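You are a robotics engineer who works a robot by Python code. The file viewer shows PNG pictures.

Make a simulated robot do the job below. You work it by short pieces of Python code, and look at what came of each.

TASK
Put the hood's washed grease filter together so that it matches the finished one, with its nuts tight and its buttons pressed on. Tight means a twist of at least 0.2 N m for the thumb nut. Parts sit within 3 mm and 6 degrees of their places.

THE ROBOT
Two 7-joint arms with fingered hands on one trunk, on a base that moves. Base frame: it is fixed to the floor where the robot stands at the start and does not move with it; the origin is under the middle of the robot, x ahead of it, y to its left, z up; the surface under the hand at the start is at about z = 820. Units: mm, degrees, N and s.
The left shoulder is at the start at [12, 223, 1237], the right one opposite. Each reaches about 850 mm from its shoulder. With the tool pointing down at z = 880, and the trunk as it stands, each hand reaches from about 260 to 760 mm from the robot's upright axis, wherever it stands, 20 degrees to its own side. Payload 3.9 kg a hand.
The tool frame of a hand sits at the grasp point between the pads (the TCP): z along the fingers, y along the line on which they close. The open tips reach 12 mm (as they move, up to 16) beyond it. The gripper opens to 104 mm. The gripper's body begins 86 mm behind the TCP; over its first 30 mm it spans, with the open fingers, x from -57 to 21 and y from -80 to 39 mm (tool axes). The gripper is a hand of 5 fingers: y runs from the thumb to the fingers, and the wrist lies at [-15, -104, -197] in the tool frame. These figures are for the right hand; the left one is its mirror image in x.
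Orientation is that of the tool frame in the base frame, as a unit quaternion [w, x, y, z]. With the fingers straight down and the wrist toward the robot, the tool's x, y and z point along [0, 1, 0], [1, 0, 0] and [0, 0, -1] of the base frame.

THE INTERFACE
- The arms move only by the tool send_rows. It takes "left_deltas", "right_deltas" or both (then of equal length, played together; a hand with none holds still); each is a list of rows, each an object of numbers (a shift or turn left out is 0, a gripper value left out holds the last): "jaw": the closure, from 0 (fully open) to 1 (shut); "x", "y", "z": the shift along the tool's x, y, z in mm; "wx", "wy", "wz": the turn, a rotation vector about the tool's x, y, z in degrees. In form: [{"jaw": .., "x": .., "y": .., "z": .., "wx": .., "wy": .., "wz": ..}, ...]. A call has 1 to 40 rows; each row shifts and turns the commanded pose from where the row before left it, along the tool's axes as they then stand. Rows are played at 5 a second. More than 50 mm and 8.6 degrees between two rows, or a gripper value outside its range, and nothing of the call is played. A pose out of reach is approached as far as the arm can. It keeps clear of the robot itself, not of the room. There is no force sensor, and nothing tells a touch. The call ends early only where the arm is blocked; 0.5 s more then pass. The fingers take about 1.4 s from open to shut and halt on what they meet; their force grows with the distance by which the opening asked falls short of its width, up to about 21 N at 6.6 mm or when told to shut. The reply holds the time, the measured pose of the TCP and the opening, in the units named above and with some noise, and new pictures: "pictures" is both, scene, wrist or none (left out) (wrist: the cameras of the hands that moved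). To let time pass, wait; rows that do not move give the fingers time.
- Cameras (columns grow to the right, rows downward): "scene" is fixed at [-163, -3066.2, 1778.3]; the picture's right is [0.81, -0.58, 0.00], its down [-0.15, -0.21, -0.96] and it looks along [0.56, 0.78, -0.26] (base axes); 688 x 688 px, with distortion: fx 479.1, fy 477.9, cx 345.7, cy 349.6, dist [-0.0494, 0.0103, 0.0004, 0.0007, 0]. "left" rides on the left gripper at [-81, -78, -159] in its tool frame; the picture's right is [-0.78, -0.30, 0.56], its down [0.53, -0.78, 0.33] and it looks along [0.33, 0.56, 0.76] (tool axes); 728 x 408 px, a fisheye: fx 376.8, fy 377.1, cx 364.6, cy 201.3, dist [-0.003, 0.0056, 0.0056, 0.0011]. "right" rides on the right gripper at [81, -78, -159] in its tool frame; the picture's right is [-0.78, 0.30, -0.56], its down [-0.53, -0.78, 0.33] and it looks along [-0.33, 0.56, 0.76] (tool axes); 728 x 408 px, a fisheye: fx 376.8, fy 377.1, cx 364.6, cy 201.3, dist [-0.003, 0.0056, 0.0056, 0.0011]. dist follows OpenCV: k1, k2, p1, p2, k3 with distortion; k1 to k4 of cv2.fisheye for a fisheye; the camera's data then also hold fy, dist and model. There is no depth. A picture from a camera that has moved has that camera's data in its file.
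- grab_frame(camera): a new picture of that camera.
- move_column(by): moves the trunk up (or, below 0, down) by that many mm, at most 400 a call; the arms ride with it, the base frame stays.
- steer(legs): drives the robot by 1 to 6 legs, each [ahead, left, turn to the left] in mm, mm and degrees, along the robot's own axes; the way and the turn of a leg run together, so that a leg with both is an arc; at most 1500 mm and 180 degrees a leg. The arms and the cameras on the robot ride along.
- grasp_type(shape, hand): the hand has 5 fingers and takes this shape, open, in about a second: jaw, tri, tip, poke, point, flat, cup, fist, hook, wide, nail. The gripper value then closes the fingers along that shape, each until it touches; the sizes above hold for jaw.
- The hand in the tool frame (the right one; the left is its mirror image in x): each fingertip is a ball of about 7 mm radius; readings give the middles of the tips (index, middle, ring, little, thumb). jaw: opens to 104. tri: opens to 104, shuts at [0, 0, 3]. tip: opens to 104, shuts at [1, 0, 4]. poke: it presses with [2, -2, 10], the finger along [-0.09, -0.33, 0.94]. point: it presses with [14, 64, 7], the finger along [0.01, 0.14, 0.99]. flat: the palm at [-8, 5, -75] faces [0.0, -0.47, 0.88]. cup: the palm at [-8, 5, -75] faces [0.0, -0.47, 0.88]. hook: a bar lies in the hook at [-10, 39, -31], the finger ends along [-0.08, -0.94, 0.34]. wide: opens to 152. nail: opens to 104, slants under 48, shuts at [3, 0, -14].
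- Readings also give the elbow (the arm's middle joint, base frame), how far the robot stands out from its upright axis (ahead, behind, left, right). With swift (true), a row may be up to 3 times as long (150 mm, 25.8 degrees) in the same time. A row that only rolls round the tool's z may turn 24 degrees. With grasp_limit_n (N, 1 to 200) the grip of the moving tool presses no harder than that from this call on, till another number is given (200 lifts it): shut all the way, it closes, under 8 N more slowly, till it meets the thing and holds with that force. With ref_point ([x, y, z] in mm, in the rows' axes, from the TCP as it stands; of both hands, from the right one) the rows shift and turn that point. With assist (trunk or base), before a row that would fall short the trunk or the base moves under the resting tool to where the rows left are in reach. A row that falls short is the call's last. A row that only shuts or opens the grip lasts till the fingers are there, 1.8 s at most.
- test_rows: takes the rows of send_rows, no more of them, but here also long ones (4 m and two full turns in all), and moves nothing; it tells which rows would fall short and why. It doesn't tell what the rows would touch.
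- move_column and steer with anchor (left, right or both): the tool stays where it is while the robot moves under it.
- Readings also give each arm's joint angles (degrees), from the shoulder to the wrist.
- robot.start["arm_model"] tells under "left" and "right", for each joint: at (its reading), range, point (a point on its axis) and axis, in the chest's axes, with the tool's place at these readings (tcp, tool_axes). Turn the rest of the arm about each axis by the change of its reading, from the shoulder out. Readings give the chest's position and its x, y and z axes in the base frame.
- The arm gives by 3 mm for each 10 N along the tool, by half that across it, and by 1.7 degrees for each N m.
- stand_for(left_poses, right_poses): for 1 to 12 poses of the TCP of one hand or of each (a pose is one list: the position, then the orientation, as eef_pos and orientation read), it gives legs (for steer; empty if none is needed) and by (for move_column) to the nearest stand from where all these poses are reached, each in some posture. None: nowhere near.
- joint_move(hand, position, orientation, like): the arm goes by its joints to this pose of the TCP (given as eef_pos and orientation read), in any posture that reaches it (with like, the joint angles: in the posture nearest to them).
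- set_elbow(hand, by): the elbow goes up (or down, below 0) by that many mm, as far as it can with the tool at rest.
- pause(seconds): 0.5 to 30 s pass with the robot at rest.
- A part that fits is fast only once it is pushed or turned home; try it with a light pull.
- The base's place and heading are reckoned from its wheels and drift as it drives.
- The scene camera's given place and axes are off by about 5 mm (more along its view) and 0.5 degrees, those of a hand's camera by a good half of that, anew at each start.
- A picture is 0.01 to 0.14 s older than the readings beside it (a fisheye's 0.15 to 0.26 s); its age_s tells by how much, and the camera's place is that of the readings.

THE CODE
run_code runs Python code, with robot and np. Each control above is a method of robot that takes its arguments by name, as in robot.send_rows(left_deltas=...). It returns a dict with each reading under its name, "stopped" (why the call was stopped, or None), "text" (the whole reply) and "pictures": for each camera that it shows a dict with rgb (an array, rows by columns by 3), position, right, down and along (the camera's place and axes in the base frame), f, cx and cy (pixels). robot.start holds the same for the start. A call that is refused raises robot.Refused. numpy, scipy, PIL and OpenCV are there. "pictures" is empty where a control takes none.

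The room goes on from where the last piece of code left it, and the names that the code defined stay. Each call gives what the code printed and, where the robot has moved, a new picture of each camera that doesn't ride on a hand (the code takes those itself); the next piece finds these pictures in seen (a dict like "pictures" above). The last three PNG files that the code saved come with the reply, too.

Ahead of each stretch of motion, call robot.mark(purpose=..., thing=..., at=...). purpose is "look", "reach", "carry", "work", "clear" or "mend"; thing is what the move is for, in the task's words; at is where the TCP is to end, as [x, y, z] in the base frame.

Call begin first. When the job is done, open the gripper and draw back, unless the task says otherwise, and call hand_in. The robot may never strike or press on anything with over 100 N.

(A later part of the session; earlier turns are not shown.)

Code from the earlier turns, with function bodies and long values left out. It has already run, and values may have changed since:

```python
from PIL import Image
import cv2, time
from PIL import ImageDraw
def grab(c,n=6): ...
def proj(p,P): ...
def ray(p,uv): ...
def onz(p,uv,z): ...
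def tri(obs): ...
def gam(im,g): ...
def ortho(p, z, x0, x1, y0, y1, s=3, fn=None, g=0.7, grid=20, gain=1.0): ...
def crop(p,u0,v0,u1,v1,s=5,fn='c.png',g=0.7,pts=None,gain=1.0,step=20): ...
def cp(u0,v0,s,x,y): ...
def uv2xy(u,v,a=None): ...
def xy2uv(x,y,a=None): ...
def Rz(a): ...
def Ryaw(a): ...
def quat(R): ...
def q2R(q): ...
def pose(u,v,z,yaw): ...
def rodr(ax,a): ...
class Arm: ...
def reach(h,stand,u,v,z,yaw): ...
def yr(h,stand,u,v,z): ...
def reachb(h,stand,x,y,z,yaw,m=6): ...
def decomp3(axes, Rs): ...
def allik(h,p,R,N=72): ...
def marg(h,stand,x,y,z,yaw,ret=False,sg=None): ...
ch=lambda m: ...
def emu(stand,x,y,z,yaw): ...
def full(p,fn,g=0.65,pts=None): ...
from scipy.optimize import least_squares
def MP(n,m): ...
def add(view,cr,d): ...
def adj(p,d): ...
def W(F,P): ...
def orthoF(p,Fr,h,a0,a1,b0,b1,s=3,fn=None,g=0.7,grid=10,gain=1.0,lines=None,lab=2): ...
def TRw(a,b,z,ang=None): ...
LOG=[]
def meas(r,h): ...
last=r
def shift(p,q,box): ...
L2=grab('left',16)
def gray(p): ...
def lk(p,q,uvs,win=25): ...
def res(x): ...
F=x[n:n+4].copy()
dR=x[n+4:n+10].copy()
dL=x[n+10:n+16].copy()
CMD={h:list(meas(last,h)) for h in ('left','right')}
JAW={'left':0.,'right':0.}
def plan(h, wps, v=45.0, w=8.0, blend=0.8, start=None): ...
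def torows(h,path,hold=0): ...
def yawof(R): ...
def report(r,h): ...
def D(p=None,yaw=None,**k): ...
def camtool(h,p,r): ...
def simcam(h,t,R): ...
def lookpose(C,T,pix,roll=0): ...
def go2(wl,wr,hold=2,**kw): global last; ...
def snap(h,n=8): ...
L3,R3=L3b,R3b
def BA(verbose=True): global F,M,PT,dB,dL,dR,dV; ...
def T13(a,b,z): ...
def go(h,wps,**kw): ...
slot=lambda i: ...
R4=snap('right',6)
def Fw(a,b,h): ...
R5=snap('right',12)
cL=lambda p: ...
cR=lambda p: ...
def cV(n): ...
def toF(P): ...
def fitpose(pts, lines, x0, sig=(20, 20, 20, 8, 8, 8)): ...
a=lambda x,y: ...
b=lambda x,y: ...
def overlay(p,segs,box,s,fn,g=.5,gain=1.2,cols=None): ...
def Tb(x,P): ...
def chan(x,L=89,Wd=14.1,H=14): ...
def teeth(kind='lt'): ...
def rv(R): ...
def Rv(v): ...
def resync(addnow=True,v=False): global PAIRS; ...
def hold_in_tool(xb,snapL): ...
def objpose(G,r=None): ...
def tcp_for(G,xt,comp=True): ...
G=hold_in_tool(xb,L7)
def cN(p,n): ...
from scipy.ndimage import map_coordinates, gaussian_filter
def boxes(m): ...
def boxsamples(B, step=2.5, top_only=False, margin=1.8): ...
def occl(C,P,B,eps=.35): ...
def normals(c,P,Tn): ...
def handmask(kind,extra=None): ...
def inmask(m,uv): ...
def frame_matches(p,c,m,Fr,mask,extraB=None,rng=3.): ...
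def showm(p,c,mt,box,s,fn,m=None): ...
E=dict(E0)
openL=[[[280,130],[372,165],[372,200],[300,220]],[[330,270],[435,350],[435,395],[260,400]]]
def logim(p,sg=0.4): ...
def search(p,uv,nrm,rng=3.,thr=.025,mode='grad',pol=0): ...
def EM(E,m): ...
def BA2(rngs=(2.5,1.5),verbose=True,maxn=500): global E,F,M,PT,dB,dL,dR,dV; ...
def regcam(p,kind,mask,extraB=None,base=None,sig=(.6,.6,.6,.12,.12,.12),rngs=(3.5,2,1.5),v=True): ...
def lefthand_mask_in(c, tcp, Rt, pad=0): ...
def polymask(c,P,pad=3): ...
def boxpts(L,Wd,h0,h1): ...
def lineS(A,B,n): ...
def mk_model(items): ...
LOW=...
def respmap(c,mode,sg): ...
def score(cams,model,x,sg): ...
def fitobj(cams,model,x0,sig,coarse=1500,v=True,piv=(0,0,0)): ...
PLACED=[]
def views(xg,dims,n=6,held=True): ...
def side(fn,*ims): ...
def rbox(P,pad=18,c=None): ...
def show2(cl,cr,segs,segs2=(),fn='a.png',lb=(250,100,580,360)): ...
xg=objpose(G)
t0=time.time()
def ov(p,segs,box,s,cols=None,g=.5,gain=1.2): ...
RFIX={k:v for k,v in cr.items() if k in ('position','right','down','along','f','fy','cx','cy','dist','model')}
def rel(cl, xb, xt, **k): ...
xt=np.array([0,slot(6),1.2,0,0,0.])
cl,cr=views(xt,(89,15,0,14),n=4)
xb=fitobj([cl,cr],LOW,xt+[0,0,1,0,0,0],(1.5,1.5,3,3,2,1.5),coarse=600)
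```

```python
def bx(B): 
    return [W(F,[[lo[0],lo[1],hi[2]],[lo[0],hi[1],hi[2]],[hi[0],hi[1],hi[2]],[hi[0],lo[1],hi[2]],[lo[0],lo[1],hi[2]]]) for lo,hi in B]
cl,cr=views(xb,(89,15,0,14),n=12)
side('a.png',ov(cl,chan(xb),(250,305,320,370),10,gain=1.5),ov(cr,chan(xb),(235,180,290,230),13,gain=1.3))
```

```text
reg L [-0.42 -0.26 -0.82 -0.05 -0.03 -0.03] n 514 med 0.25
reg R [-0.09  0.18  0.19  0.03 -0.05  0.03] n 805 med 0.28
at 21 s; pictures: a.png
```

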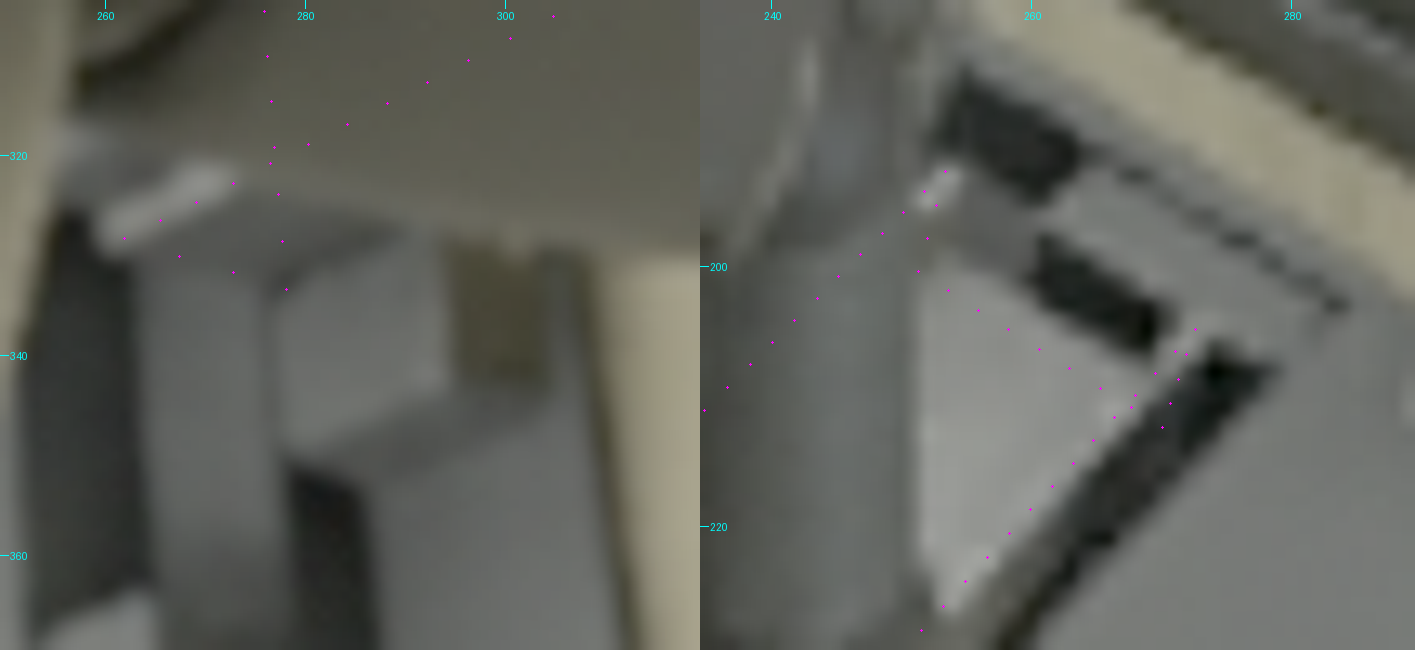

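```python
LOW=mk_model([([-87,-14.1,14],[87,-14.1,14],50,'ridge','LR'),([-87,14.1,14],[87,14.1,14],50,'ridge','L'),([-87,14.1,14],[87,14.1,14],30,'ridge','R'),([-90,-11,1.5],[-90,5,1.5],10,'grad','L'),([-90,-11,1.5],[-90,9,1.5],8,'grad','R')])
def chan(x,L=90,Wd=14.1,H=14):
    return [Tb(x,s) for s in ([[-L,-Wd,H],[L,-Wd,H]],[[-L,Wd,H],[L,Wd,H]],[[-L,-Wd,H],[-L,-Wd,0],[-L,Wd,0],[-L,Wd,H]],[[L,-Wd,H],[L,-Wd,0],[L,Wd,0],[L,Wd,H]])]
def dF(a=0,b=0,h=0): return Rz(F[3])@np.array([a,b,h],float)
p0,R0_=CMD['left']
robot.mark(purpose='mend',thing='lower baffle',at=[*map(float,p0+dF(-2.5,0,1))])
go('left',[dict(p=p0+dF(-0.8,0,3),R=Rz(-0.4)@R0_,v=4),dict(p=p0+dF(-2.5,0,2.5),v=2),dict(p=p0+dF(-2.3,0,0.8),v=2)],blend=0.4,hold=3)
cl,cr=views(xt,(90,15,0,14),n=4); xb=fitobj([cl,cr],LOW,xt+[0,0,2,0,0,0],(1.5,1.5,3,3,2,1.5),coarse=600)
show2(cl,cr,chan(xb))
```

```text
t 22.3 left pos [ 624.8 -225.   839.3] yaw -77.70 err [ 0.3  0.3 -0.4] [ 0.22 -0.05  0.07] gap 0.2 stop None
   tips [[-9.0, 4.7, 4.7], [8.8, 5.3, 4.0], [0.8, -7.2, 2.0]] q [33.7, 13.7, -29.1, 77.3, 53.4, -64.2, -40.8] elb [368.8, 96.7, 979.4]
reg L [-0.75 -0.1  -0.83 -0.03 -0.13 -0.03] n 330 med 0.37
reg R [-0.02  0.06  0.37  0.04 -0.01  0.02] n 804 med 0.26
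obj [  -2.28 -109.07    3.      0.4     0.15    0.52] sd [0.16 0.2  0.25 0.45 0.21 0.12] [('L', 48, 51, 0.21), ('R', 31, 44, 0.19)]
at 22 s; pictures: scene, a.png
```

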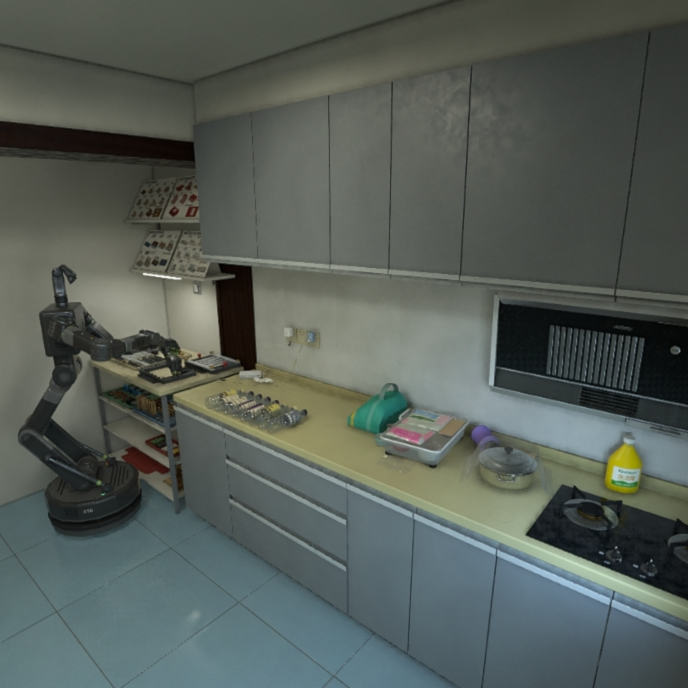

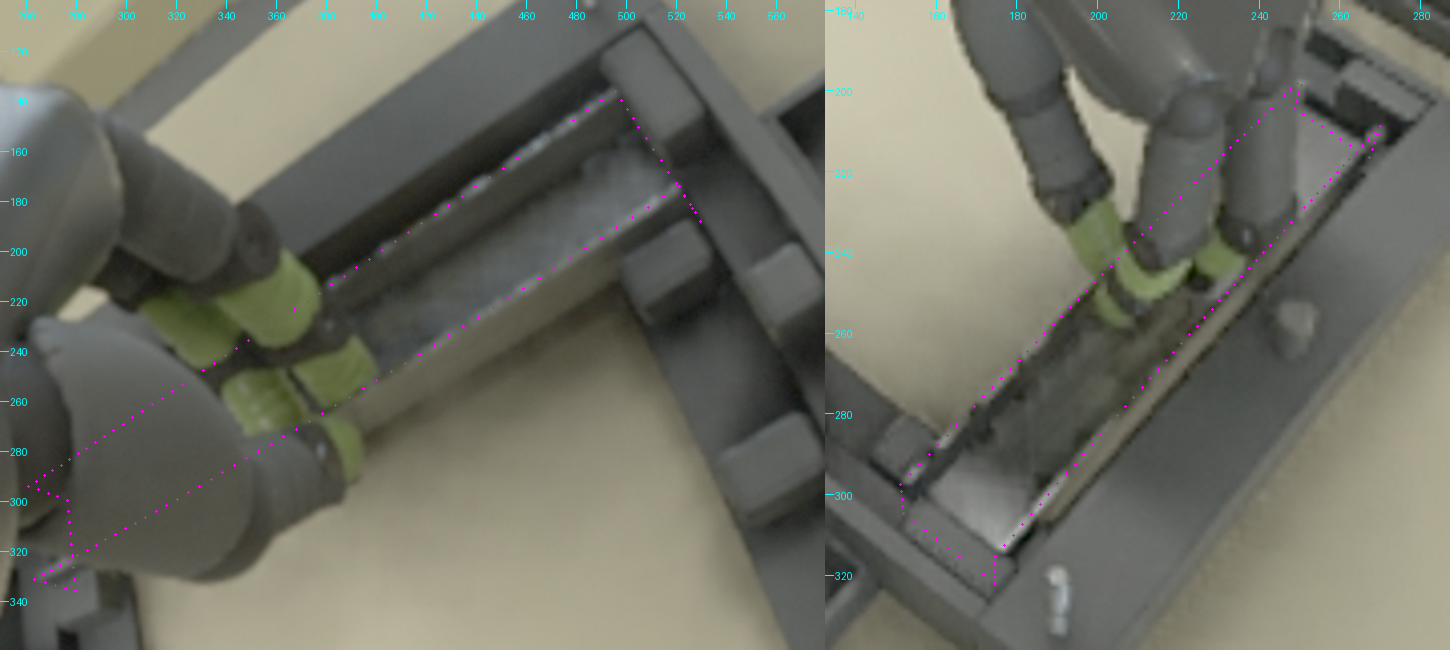

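```python
PLACED.append([[-90,slot(6)-15,0],[90,slot(6)+15,17]])
def trayx(a,b,z=824.6,ang=13.3): return np.r_[toF(T13(a,b,z)),0,0,ang+90-F[3]]
def traypose(x):
    P=W(F,x[:3]); return np.r_[xy2uv(*P[:2],13.3),P[2],yawof(Rz(F[3])@Rv(x[3:]))-180].round(2)
def lcam(p,d=0,extra=None):
    c=adj(p,dL+d); c['kind']='L'; c['omask']=handmask('L',extra); return c
c3=lcam(L3,dV['L3']); c2=lcam(L2,dV['L2'],openL)
TP={}
for nm,a_ in (('b2',688.9),('b3',641.3),('b4',593.7)):
    x=fitobj([c3,c2],LOW,trayx(a_,57),(1,1,.7,.1,.1,.5),coarse=0); TP[nm]=traypose(x); print(nm,TP[nm])
```

```text
obj [115.94 329.02   2.99   0.     0.03  92.21] sd [0.14 0.16 0.48 0.1  0.1  0.07] [('L', 97, 110, 0.2), ('L', 44, 58, 0.47)]
b2 [ 689.08   57.95  824.78 -346.29]
obj [ 68.08 327.02   3.03   0.02   0.01  92.31] sd [0.09 0.12 0.4  0.1  0.1  0.09] [('L', 69, 69, 0.26), ('L', 68, 69, 0.22)]
b3 [ 641.17   57.46  824.82 -346.19]
obj [ 20.44 325.31   2.55   0.     0.    92.23] sd [0.19 0.25 0.49 0.1  0.1  0.16] [('L', 11, 18, 0.03), ('L', 66, 66, 0.12)]
b4 [ 593.5    57.26  824.34 -346.28]
at 22 s; pictures: none, as the robot has not moved
```

```python
TA=13.75
def chk(wp,**k):
    path=plan('left',wp,**k); rows=torows('left',path)
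    t=robot.test_rows(left_deltas=rows[:40])
    if 'every row is in reach' not in t: print(t['text']); raise RuntimeError('reach')
def mark(pu,th,p): robot.mark(purpose=pu,thing=th,at=[*map(float,p)])
def release(th,jaw,shift=(0,0,0),up=22):
    p0=CMD['left'][0]; mark('clear',th,p0+[0,0,up])
    if np.any(shift): go('left',[D(p0+shift,jaw=jaw,t=2)],blend=0,quiet=True)
    else: go('left',[D(jaw=jaw)],blend=0,quiet=True)
def reach_tray(th,tgt,yaw,jaw,zt=888,hov=16,up=14,hold=3,final=True):
    p0,R0_=CMD['left']; y0=yawof(R0_); d=tgt-p0; d[2]=0; u=d/np.linalg.norm(d)
    wp=[dict(p=p0+[0,0,up],v=10),D(np.r_[(p0+u*15)[:2],zt],y0+(yaw-y0)*.06,v=30),D(np.r_[(tgt-u*20)[:2],zt],yaw-(yaw-y0)*.06,jaw=jaw),D(tgt+[0,0,hov],yaw,v=25)]
    if final: wp.append(D(tgt,v=8))
    chk(wp); mark('reach',th,tgt); return go('left',wp,hold=hold)
release('lower baffle',0.9)
tgt=T13(TP['b2'][0]+14.1+1.0,TP['b2'][1],838.8)
reach_tray('lower baffle',tgt,TA,0.9,hold=3)
pL=snap('left',4); pR=snap('right',4)
side('a.png',crop(pL,280,130,600,400,2.6,None),crop(pR,100,160,320,370,3.4,None,.55))
```

```text
t 28.6 left pos [671.3 219.5 843.5] yaw 13.81 err [-0.7  1.1  4.7] [ 0.22 -0.46  0.06] gap 11.3 stop None
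   tips [[-8.6, 12.2, 3.4], [10.1, 10.7, 4.5], [0.1, -12.6, 2.8]] q [6.9, 36.3, 8.1, 93.9, 19.4, -70.5, 26.4] elb [273.3, 260.0, 975.9]
at 29 s; pictures: scene, a.png
```

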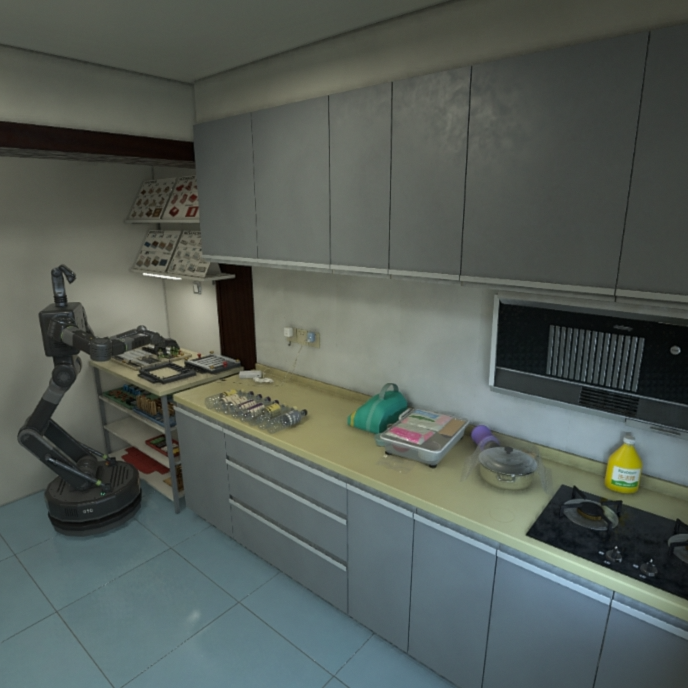

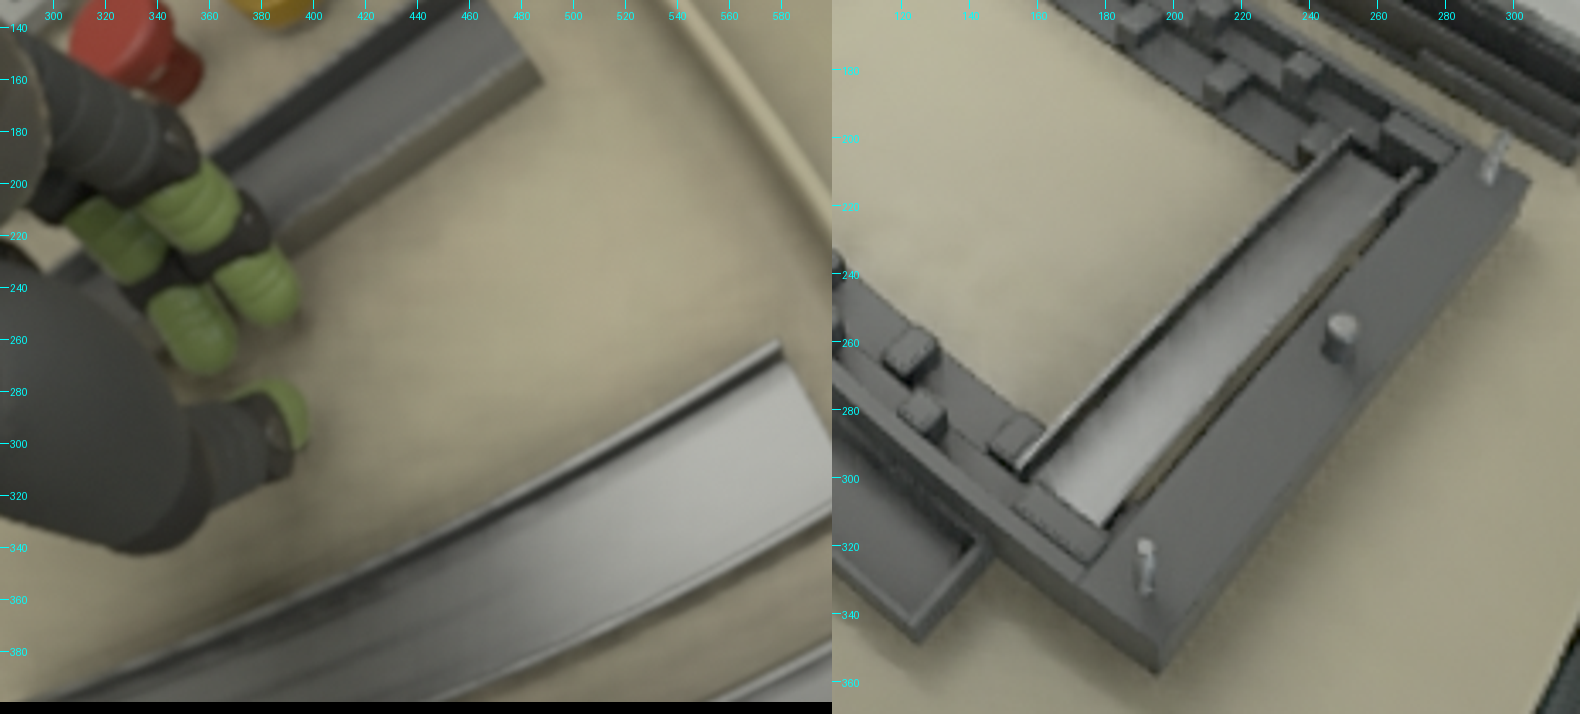

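```python
pL=snap('left',6); pR=snap('right',6)
print(xy2uv(*pL['tcp'][:2],13.3),pL['position'],pL['age_s'])
c=lcam(pL); sg=[]
for nm in TP: sg+=chan(trayx(*TP[nm][:2],ang=TA))
ov(c,sg,(200,0,728,408),2.2,g=.7,gain=1).save('a.png')
c=dict(RFIX); c['rgb']=pR['rgb']; ov(c,sg,(0,0,170,110),7,g=.7,gain=1).save('b.png')
for h,p,R,j,r in LOG[-3:]: print(r['t'],r['left_eef_pos'],p.round(1),r['chest position'])
```

```text
[703.79089461  59.180374  ] [ 612.6  121.1 1000.6] 0.214
22.3 [624.8, -225.0, 839.3] [ 624.5 -225.3  839.7] [69.7, -118.6, 1238.3]
23.9 [622.8, -225.1, 838.1] [ 624.5 -225.3  839.7] [69.2, -118.6, 1238.3]
28.6 [671.3, 219.5, 843.5] [672.  218.4 838.8] [68.4, -118.3, 1237.9]
at 29 s; pictures: a.png, b.png
```

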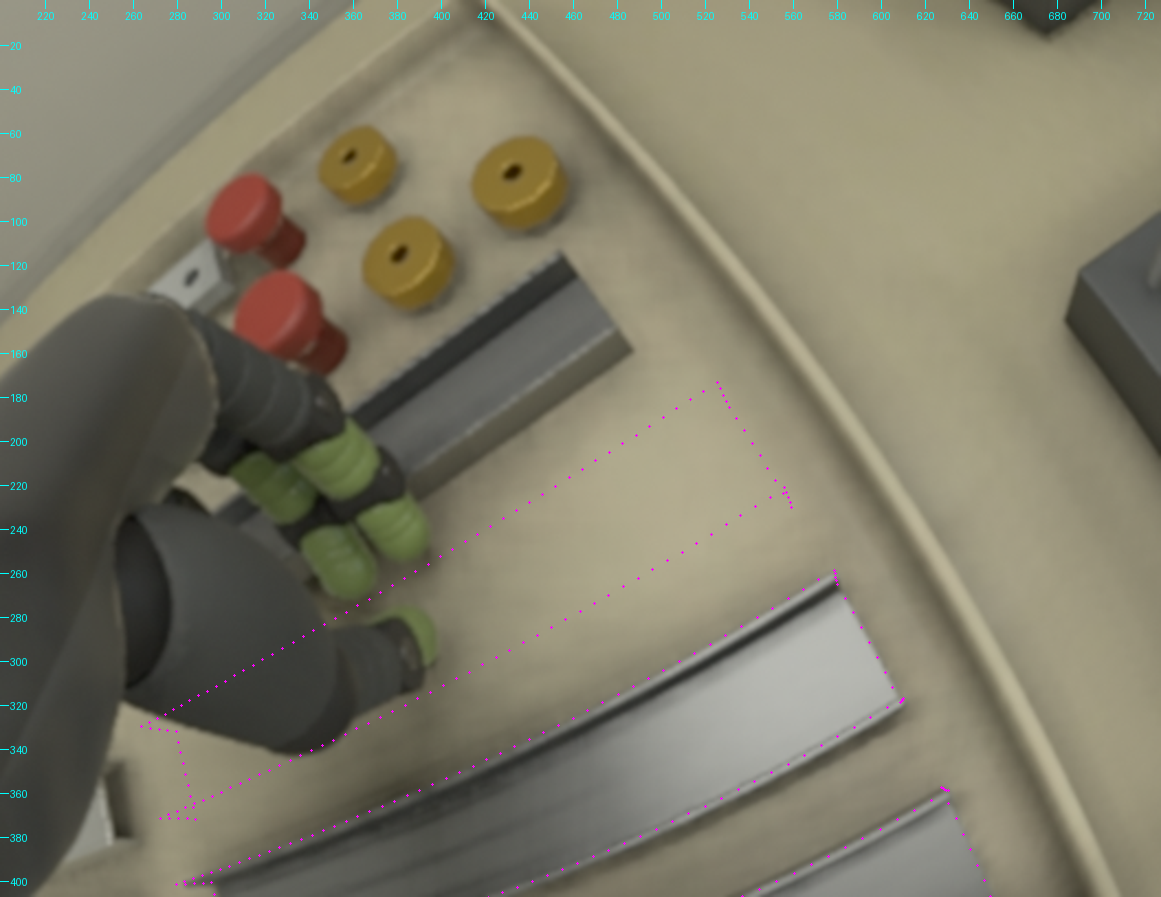

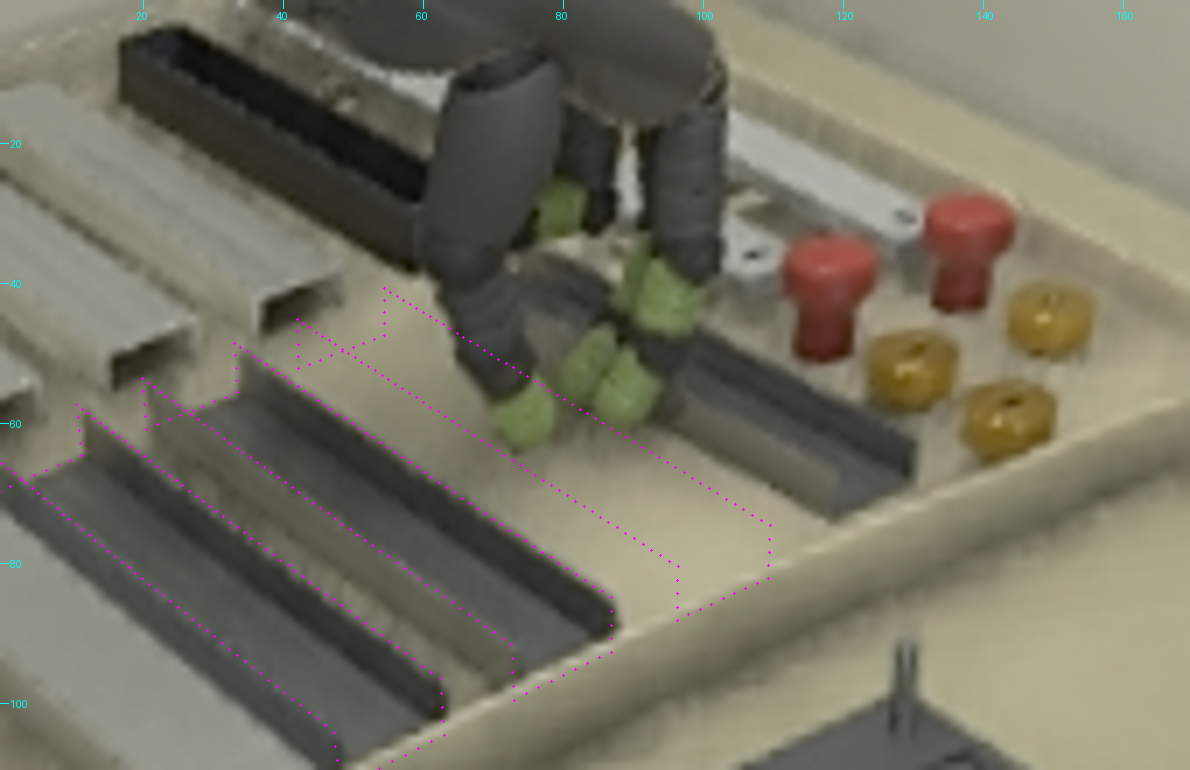

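```python
side('a.png',*[crop(p,20,10,160,100,3.5,None,.7) for p in (R4,R5,cr)])
```

```text
at 29 s; pictures: a.png
```

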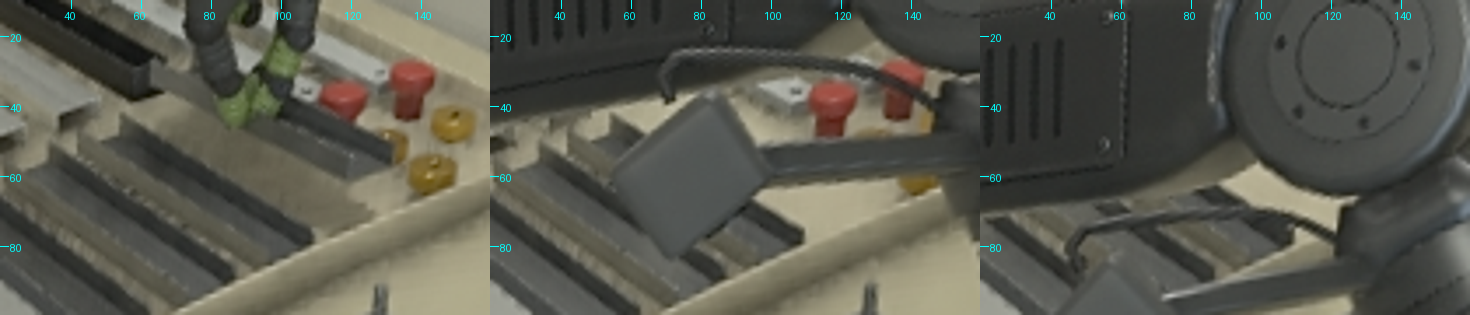

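```python
cr=dict(RFIX); cr['rgb']=pR['rgb']; cr=regcam(pR,'R',handmask('R'),PLACED,base=cr); cr['omask']=handmask('R')|lefthand_mask_in(cr,pL['tcp'],pL['Rt'])
c=lcam(pL)
x=fitobj([c],LOW,trayx(745,68),(5,6,.5,.1,.1,3),coarse=1500); print(traypose(x))
def circ(c,P,r,n=16):
    d=P-c['position']; d/=np.linalg.norm(d); e1=np.cross(d,[0,0,1.]); e1/=np.linalg.norm(e1); e2=np.cross(d,e1)
    return np.array([P+r*(np.cos(t)*e1+np.sin(t)*e2) for t in np.linspace(0,2*np.pi,n)])
tips=[pL['tcp']+pL['Rt']@pL['tips'][i] for i in (0,1,4)]
side('a.png',ov(c,chan(x)+[circ(c,P,7) for P in tips],(280,100,500,330),3.2,g=.7,gain=1),ov(cr,chan(x)+[circ(cr,P,7) for P in tips],(55,25,135,80),11,g=.7,gain=1))
P0=LOG[-2]; CMDs=CMD['left']; CMD['left']=[P0[1],P0[2]]
p0,R0_=CMD['left']; y0=yawof(R0_); d=tgt-p0; d[2]=0; u=d/np.linalg.norm(d)
wp=[dict(p=p0+[0,0,14],v=10),D(np.r_[(p0+u*15)[:2],888],y0+(TA-y0)*.06,v=30),D(np.r_[(tgt-u*20)[:2],888],TA-(TA-y0)*.06),D(tgt+[0,0,16],TA,v=25),D(tgt,v=8)]
print([(np.r_[xy2uv(*q[0][:2],13.3),q[0][2],yawof(q[1])].round(0).tolist()) for q in plan('left',wp)]); CMD['left']=CMDs
```

```text
reg R [-0.28  0.25 -0.36  0.05 -0.08  0.06] n 1552 med 0.3
obj [166.73 343.05   2.4    0.03   0.01  94.49] sd [0.49 0.15 0.46 0.1  0.1  0.33] [('L', 45, 45, 0.25)]
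[ 740.28   70.38  824.19 -344.02]
[[556.0, -363.0, 842.0, -78.0], [556.0, -362.0, 852.0, -78.0], [559.0, -354.0, 875.0, -74.0], [568.0, -329.0, 888.0, -68.0], [581.0, -291.0, 888.0, -60.0], [595.0, -252.0, 888.0, -52.0], [608.0, -214.0, 888.0, -44.0], [622.0, -176.0, 888.0, -36.0], [635.0, -138.0, 888.0, -28.0], [649.0, -99.0, 888.0, -20.0], [662.0, -61.0, 888.0, -13.0], [676.0, -23.0, 888.0, -5.0], [689.0, 15.0, 888.0, 3.0], [699.0, 43.0, 879.0, 10.0], [703.0, 55.0, 859.0, 13.0], [704.0, 58.0, 848.0, 14.0], [704.0, 58.0, 841.0, 14.0], [704.0, 58.0, 839.0, 14.0]]
at 29 s; pictures: a.png
```

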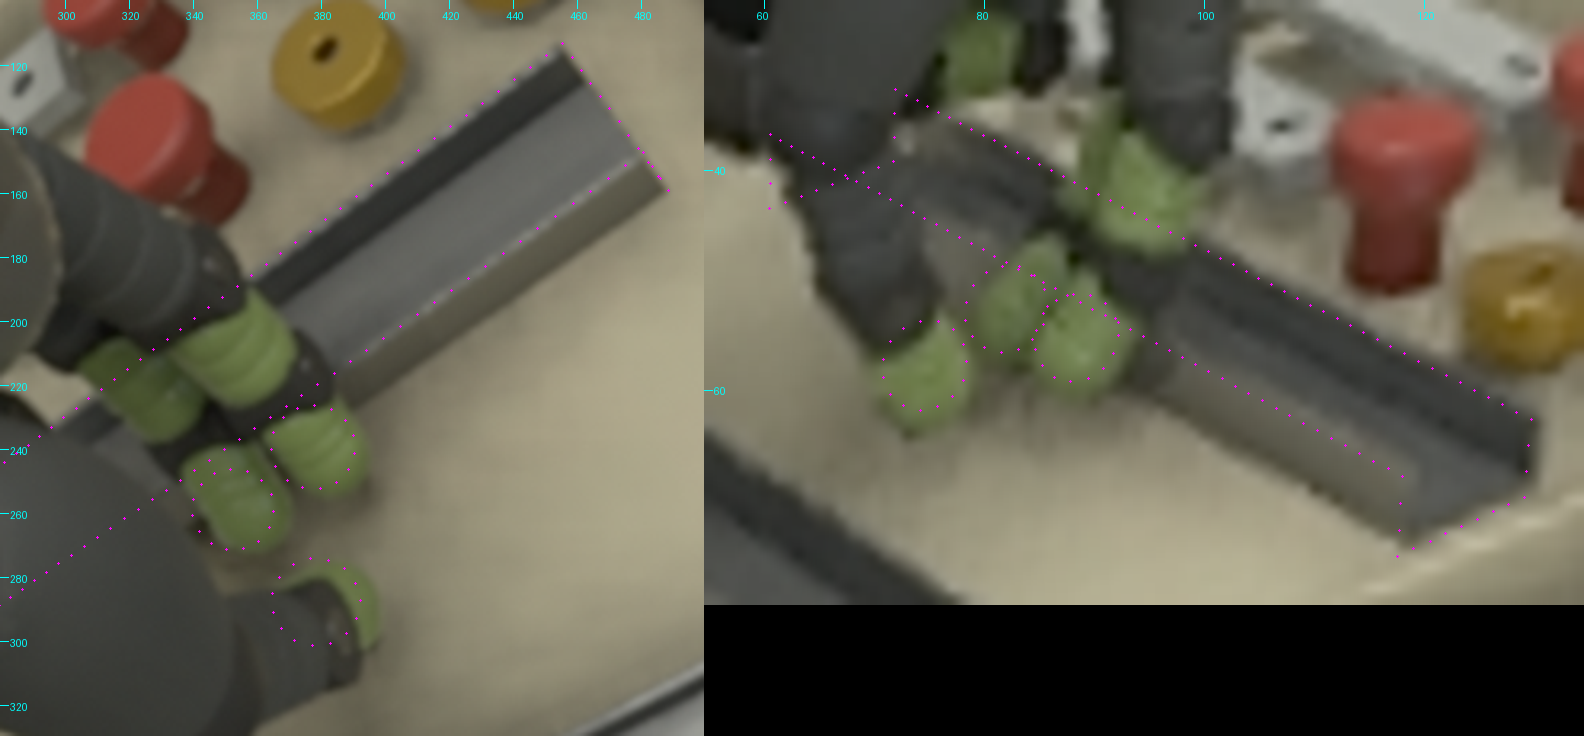

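```python
print(last['text']); print([ (l[4]['t'],l[4]['left_joint angles']) for l in LOG])
```

```text
t: 28.6
left_eef_pos: [671.3, 219.5, 843.5]
left_orientation: [0.002, 0.617, 0.787, 0.004]
left_finger_gap: 11.3
left_shape: tri
left_fingertips: [[-8.6, 12.2, 3.4], [10.1, 10.7, 4.5], [25.1, -6.5, -55.2], [36.5, -7.9, -61.8], [0.1, -12.6, 2.8]]
left_joint angles: [6.9, 36.3, 8.1, 93.9, 19.4, -70.5, 26.4]
left_elbow: [273.3, 260.0, 975.9]
right_eef_pos: [568.1, -376.1, 1018.8]
right_orientation: [-0.028, 0.535, 0.818, 0.208]
right_finger_gap: 18.4
right_shape: jaw
right_fingertips: [[6.1, 15.5, 4.1], [-11.1, 16.2, 3.9], [-26.6, 17.1, 0.2], [-42.8, 19.7, -12.0], [-0.1, -18.1, 3.1]]
right_joint angles: [71.4, 50.9, -77.6, 99.3, -93.1, 32.7, -172.2]
right_elbow: [177.2, -638.2, 1170.2]
left joints allow a turn about the tool's z of: [120.0, -140.0]
trunk travel left (down, up): [-351.0, 40.0]
robot x, y, heading: [95.6, -127.6, -16.5]
stands out: [588.0, 333.0, 558.0, 538.0]
chest position: [68.4, -118.3, 1237.9]
chest axes: [[0.9596, -0.2814, -0.0067], [0.2814, 0.9596, 0.0004], [0.0064, -0.0022, 1.0]]
[(7.4, [13.6, 25.7, 17.4, 88.8, 12.8, -72.6, 12.2]), (9.3, [13.5, 25.5, 17.4, 88.7, 12.6, -72.5, 12.5]), (10.9, [14.9, 26.8, 17.7, 91.9, 13.3, -77.5, 12.8]), (14.6, [40.6, 12.4, -32.2, 75.6, 50.9, -74.4, -35.0]), (16.9, [37.6, 13.1, -30.3, 74.7, 54.4, -68.6, -42.0]), (18.0, [37.5, 13.1, -30.4, 74.8, 54.4, -68.6, -42.0]), (19.3, [35.2, 13.6, -29.3, 77.5, 52.9, -66.3, -39.1]), (20.8, [33.8, 13.6, -28.9, 77.3, 53.2, -63.8, -40.6]), (22.3, [33.7, 13.7, -29.1, 77.3, 53.4, -64.2, -40.8]), (23.9, [33.7, 13.7, -29.1, 77.3, 53.4, -64.2, -40.8]), (28.6, [6.9, 36.3, 8.1, 93.9, 19.4, -70.5, 26.4])]
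at 29 s; pictures: none, as the robot has not moved
```

```python
TP['b2']=traypose(x); yw=TP['b2'][3]+360
def wallpt(tp,side_,z): 
    yw=(tp[3]+360)%360; return T13(tp[0],tp[1],z)+Rz(yw)@np.array([side_*14.1+.3,0,0])
tgt=wallpt(TP['b2'],-1,840.3); p0=CMD['left'][0]
mark('mend','lower baffle',tgt)
go('left',[D(p0+[-2,0,22],v=12),D(tgt+[0,0,19],yw,jaw=0.88,v=15)],hold=3)
def traycheck(model,tp,sig=(2,2,.6,.1,.1,1.5),coarse=300,fn='a.png',draw=chan,n=4):
    pL=snap('left',n); c=lcam(pL); x=fitobj([c],model,trayx(tp[0],tp[1],tp[2],(tp[3]+360)%360),sig,coarse=coarse); t=traypose(x); print('tray',t,'tcp',np.round(xy2uv(*pL['tcp'][:2],13.3),1))
    if fn: ov(c,draw(x),(260,90,620,380),2.2,g=.7,gain=1).save(fn)
    return t
TP['b2']=traycheck(LOW,TP['b2'])
```

```text
t 31.2 left pos [689.8 234.3 858. ] yaw 15.85 err [-1.2 -0.7 -1.3] [ 0.    0.   -0.13] gap 13.7 stop None
   tips [[-8.4, 13.2, 4.8], [8.0, 13.9, 3.4], [-0.1, -13.7, 2.5]] q [11.3, 37.6, 8.1, 90.6, 20.1, -72.7, 26.1] elb [292.4, 258.1, 990.8]
obj [164.93 342.19   1.91   0.02   0.01  94.45] sd [0.43 0.17 0.58 0.1  0.1  0.27] [('L', 55, 57, 0.32)]
tray [ 738.46   69.58  823.7  -344.06] tcp [725.2  69.3]
at 31 s; pictures: scene, a.png
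```

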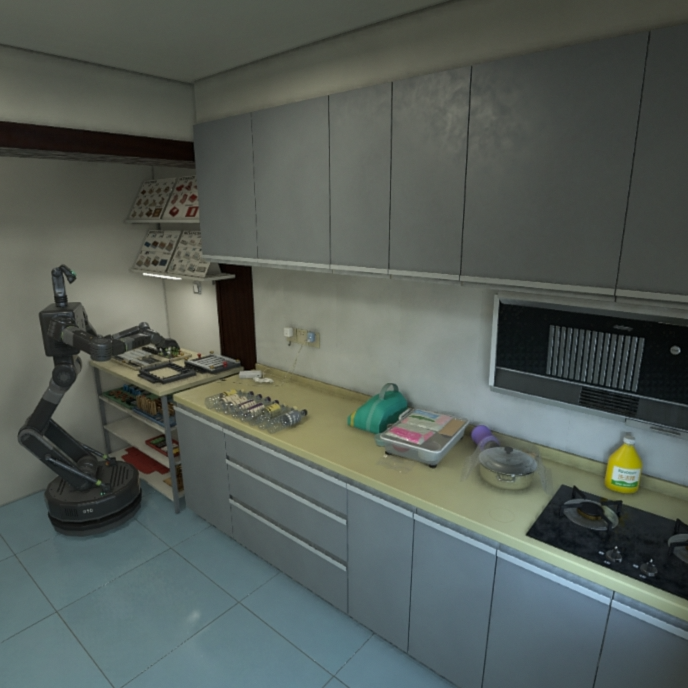

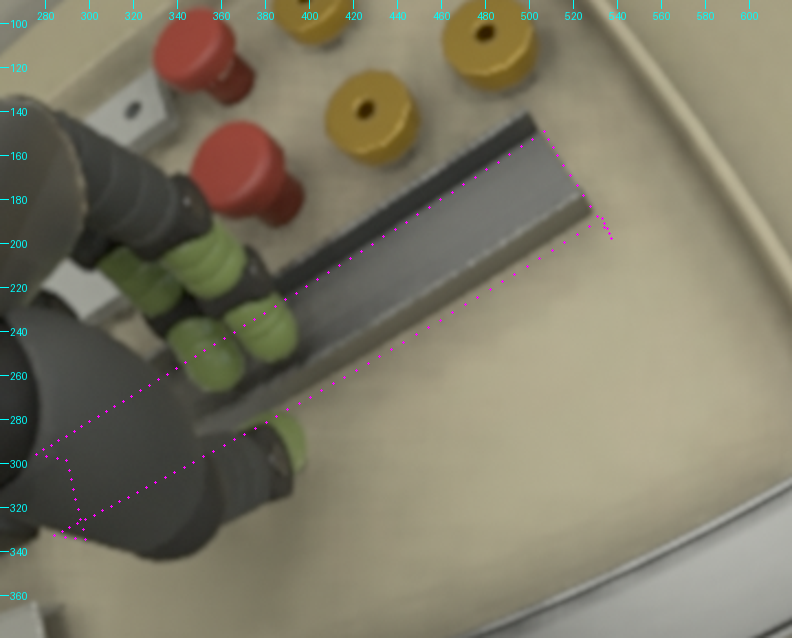

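```python
pL2=snap('left',6); pR2=snap('right',6); c=lcam(pL2)
x=fitobj([c],LOW,trayx(746,70,ang=16),(4,4,.5,.1,.1,2),coarse=1500); print(traypose(x))
cr=dict(RFIX); cr['rgb']=pR2['rgb']; cr=regcam(pR2,'R',handmask('R'),PLACED,base=cr)
tips=[pL2['tcp']+pL2['Rt']@pL2['tips'][i] for i in (0,1,4)]
sg=chan(x)+chan(trayx(*TP['b3'][:2],ang=TA))+[[PT[k]] for k in ('*nutA','*nutB','*nutC','*btn1','*btn2','*bar2R')]
side('a.png',ov(c,sg,(280,60,640,408),2.2,g=.7,gain=1),ov(cr,sg+[circ(cr,P,7) for P in tips],(55,15,155,85),8,g=.7,gain=1))
```

```text
obj [173.48 342.87   2.36   0.03   0.01  94.37] sd [0.32 0.16 0.46 0.1  0.1  0.23] [('L', 52, 54, 0.22)]
[ 747.02   69.99  824.16 -344.14]
reg R [-0.51 -0.28  0.89  0.03 -0.06  0.06] n 1554 med 0.3
at 31 s; pictures: a.png
```

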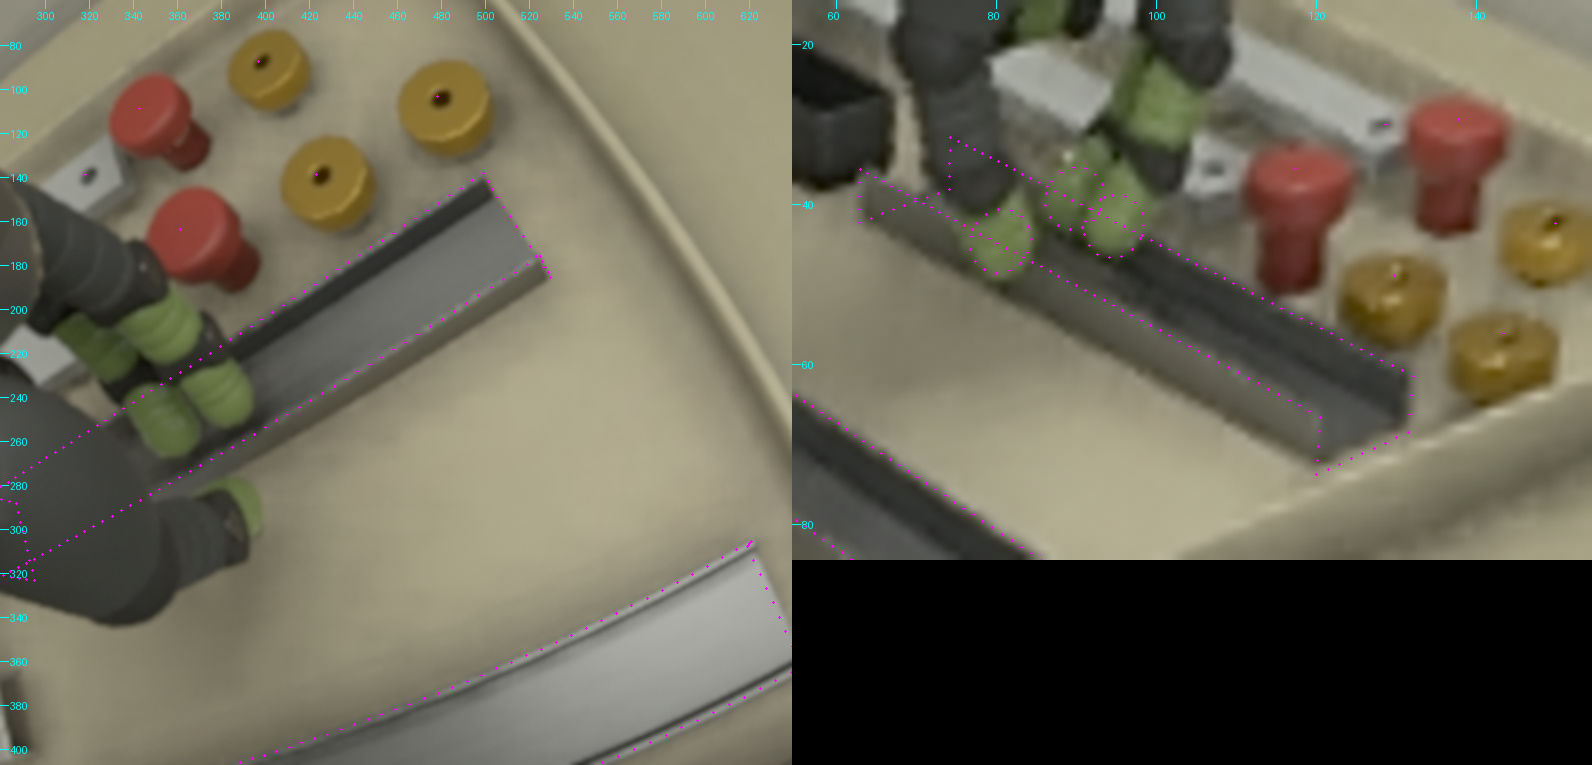

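```python
import inspect
_plan=plan
def plan(h,wps,**k):
    # jaw changes as single steps, at the start of their leg
    out=_plan(h,[{kk:vv for kk,vv in w_.items()} for w_ in wps],**k)
    js=[JAW[h]]+[w_['jaw'] for w_ in wps if 'jaw' in w_]; res=[]; i=0
    for p,R,j in out:
        while i+1<len(js) and (abs(js[i+1]-js[i])<1e-9 or (j-js[i])/(js[i+1]-js[i])>0.34): 
            i+=1
            if i<len(js) and abs(js[i]-js[i-1])>1e-9: break
        res.append((p,R,js[i]))
    res[-1]=(res[-1][0],res[-1][1],js[-1])
    return res
TP['b2']=traypose(x); resync(True,True)
tgt=wallpt(TP['b2'],-1,840.3); mark('reach','lower baffle',tgt)
go('left',[D(tgt+[0,0,17],v=8),D(tgt+[0,0,17],t=.6),D(tgt,v=7)],blend=.5,hold=2)
pL=snap('left',3)
go('left',[D(jaw=1.0)],blend=0,grasp_limit_n=8)
pL2=snap('left',3)
side('a.png',crop(pL,290,130,560,340,2.8,None),crop(pL2,290,130,560,340,2.8,None))
```

```text
resync [-0.52 -0.29 -0.5  -0.05  0.01  0.05] err now [-0.65 -0.4  -0.8 ] [ 0.05 -0.01 -0.18]
t 32.8 left pos [696.9 236.6 841. ] yaw 15.85 err [-0.7  0.4  0.7] [ 0.08 -0.17 -0.18] gap 13.6 stop None
   tips [[-8.4, 13.2, 4.8], [8.6, 12.8, 4.0], [-0.1, -13.7, 2.5]] q [12.2, 36.7, 7.1, 86.7, 19.3, -69.4, 25.4] elb [296.1, 255.1, 984.0]
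t 34.0 left pos [696.8 236.9 841.1] yaw 15.85 err [-0.8  0.7  0.8] [ 0.05 -0.01 -0.18] gap 0.0 stop None
   tips [[-7.4, 5.2, 3.9], [8.9, 5.5, 3.7], [-0.3, -8.1, 2.5]] q [12.1, 36.7, 7.1, 86.7, 19.3, -69.4, 25.5] elb [297.7, 255.8, 986.7]
at 34 s; pictures: scene, a.png
```

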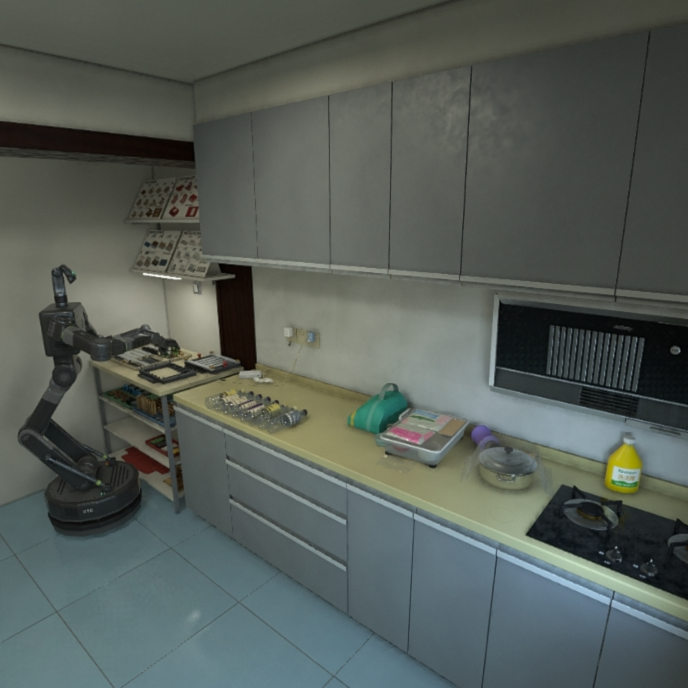

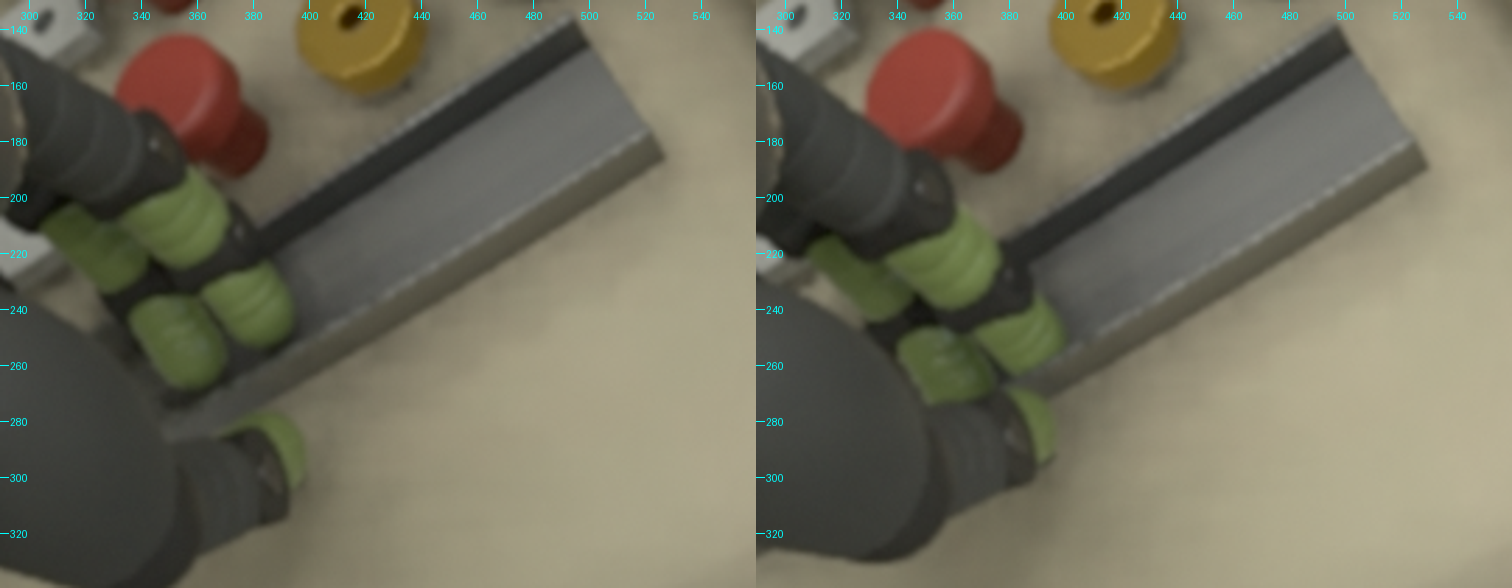

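```python
def carry(th,hv,yw,zt=905,v=38,up=30,hold=3,R=None):
    p0,R0_=CMD['left']; y0=yawof(R0_); d=hv-p0; d[2]=0; u=d/np.linalg.norm(d)
    wp=[dict(p=p0+[0,0,8],v=6),dict(p=p0+[0,0,up],v=18),D(np.r_[(p0+u*15)[:2],zt],y0+(yw-y0)*.05,v=28),D(np.r_[(hv-u*25)[:2],zt],yw-(yw-y0)*.05,v=v),D(np.r_[hv[:2],(zt+hv[2])/2+4],yw,v=20),D(hv,v=14)]
    if R is not None: wp[-2]['R']=R
    chk(wp); mark('carry',th,hv); return go('left',wp,hold=hold)
def measure(model,xg,dims,sig,coarse=900,draw=chan,fn='a.png',n=5):
    global cl,cr,xb
    cl,cr=views(xg,dims,n=n); xb=fitobj([cl,cr],model,xg,sig,coarse=coarse)
    if fn: show2(cl,cr,draw(xb),fn=fn)
    return xb
YF=F[3]-90
carry('lower baffle',Fw(0,slot(5)+13,42),YF)
resync(True,True)
measure(LOW,np.array([0,slot(5),26,2,0,0.]),(90,15,0,14),(2,2,2,4,1.5,2))
```

```text
t 39.5 left pos [ 619.4 -181.4  862.3] yaw -78.29 err [-0.3  1.  -1.5] [ 0.36 -0.19  0.21] gap 0.0 stop None
   tips [[-9.3, 5.0, 3.9], [7.4, 3.7, 3.9], [-0.3, -8.1, 2.5]] q [37.1, 18.8, -31.4, 82.1, 53.9, -74.8, -34.6] elb [390.3, 121.3, 998.5]
resync [-0.12  0.31 -0.93  0.11 -0.05 -0.  ] err now [-0.2   0.67 -0.56] [ 0.25 -0.14  0.22]
reg L [-0.44 -1.43 -1.71  0.02  0.02 -0.01] n 659 med 0.3
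reg R [-0.16  0.15  0.51  0.02 -0.03  0.03] n 906 med 0.27
obj [  1.21 -63.12  23.8    8.01  -0.02   4.91] sd [0.13 0.2  0.28 0.46 0.22 0.13] [('L', 53, 55, 0.14), ('R', 36, 40, 0.29)]
at 39 s; pictures: scene, a.png
```

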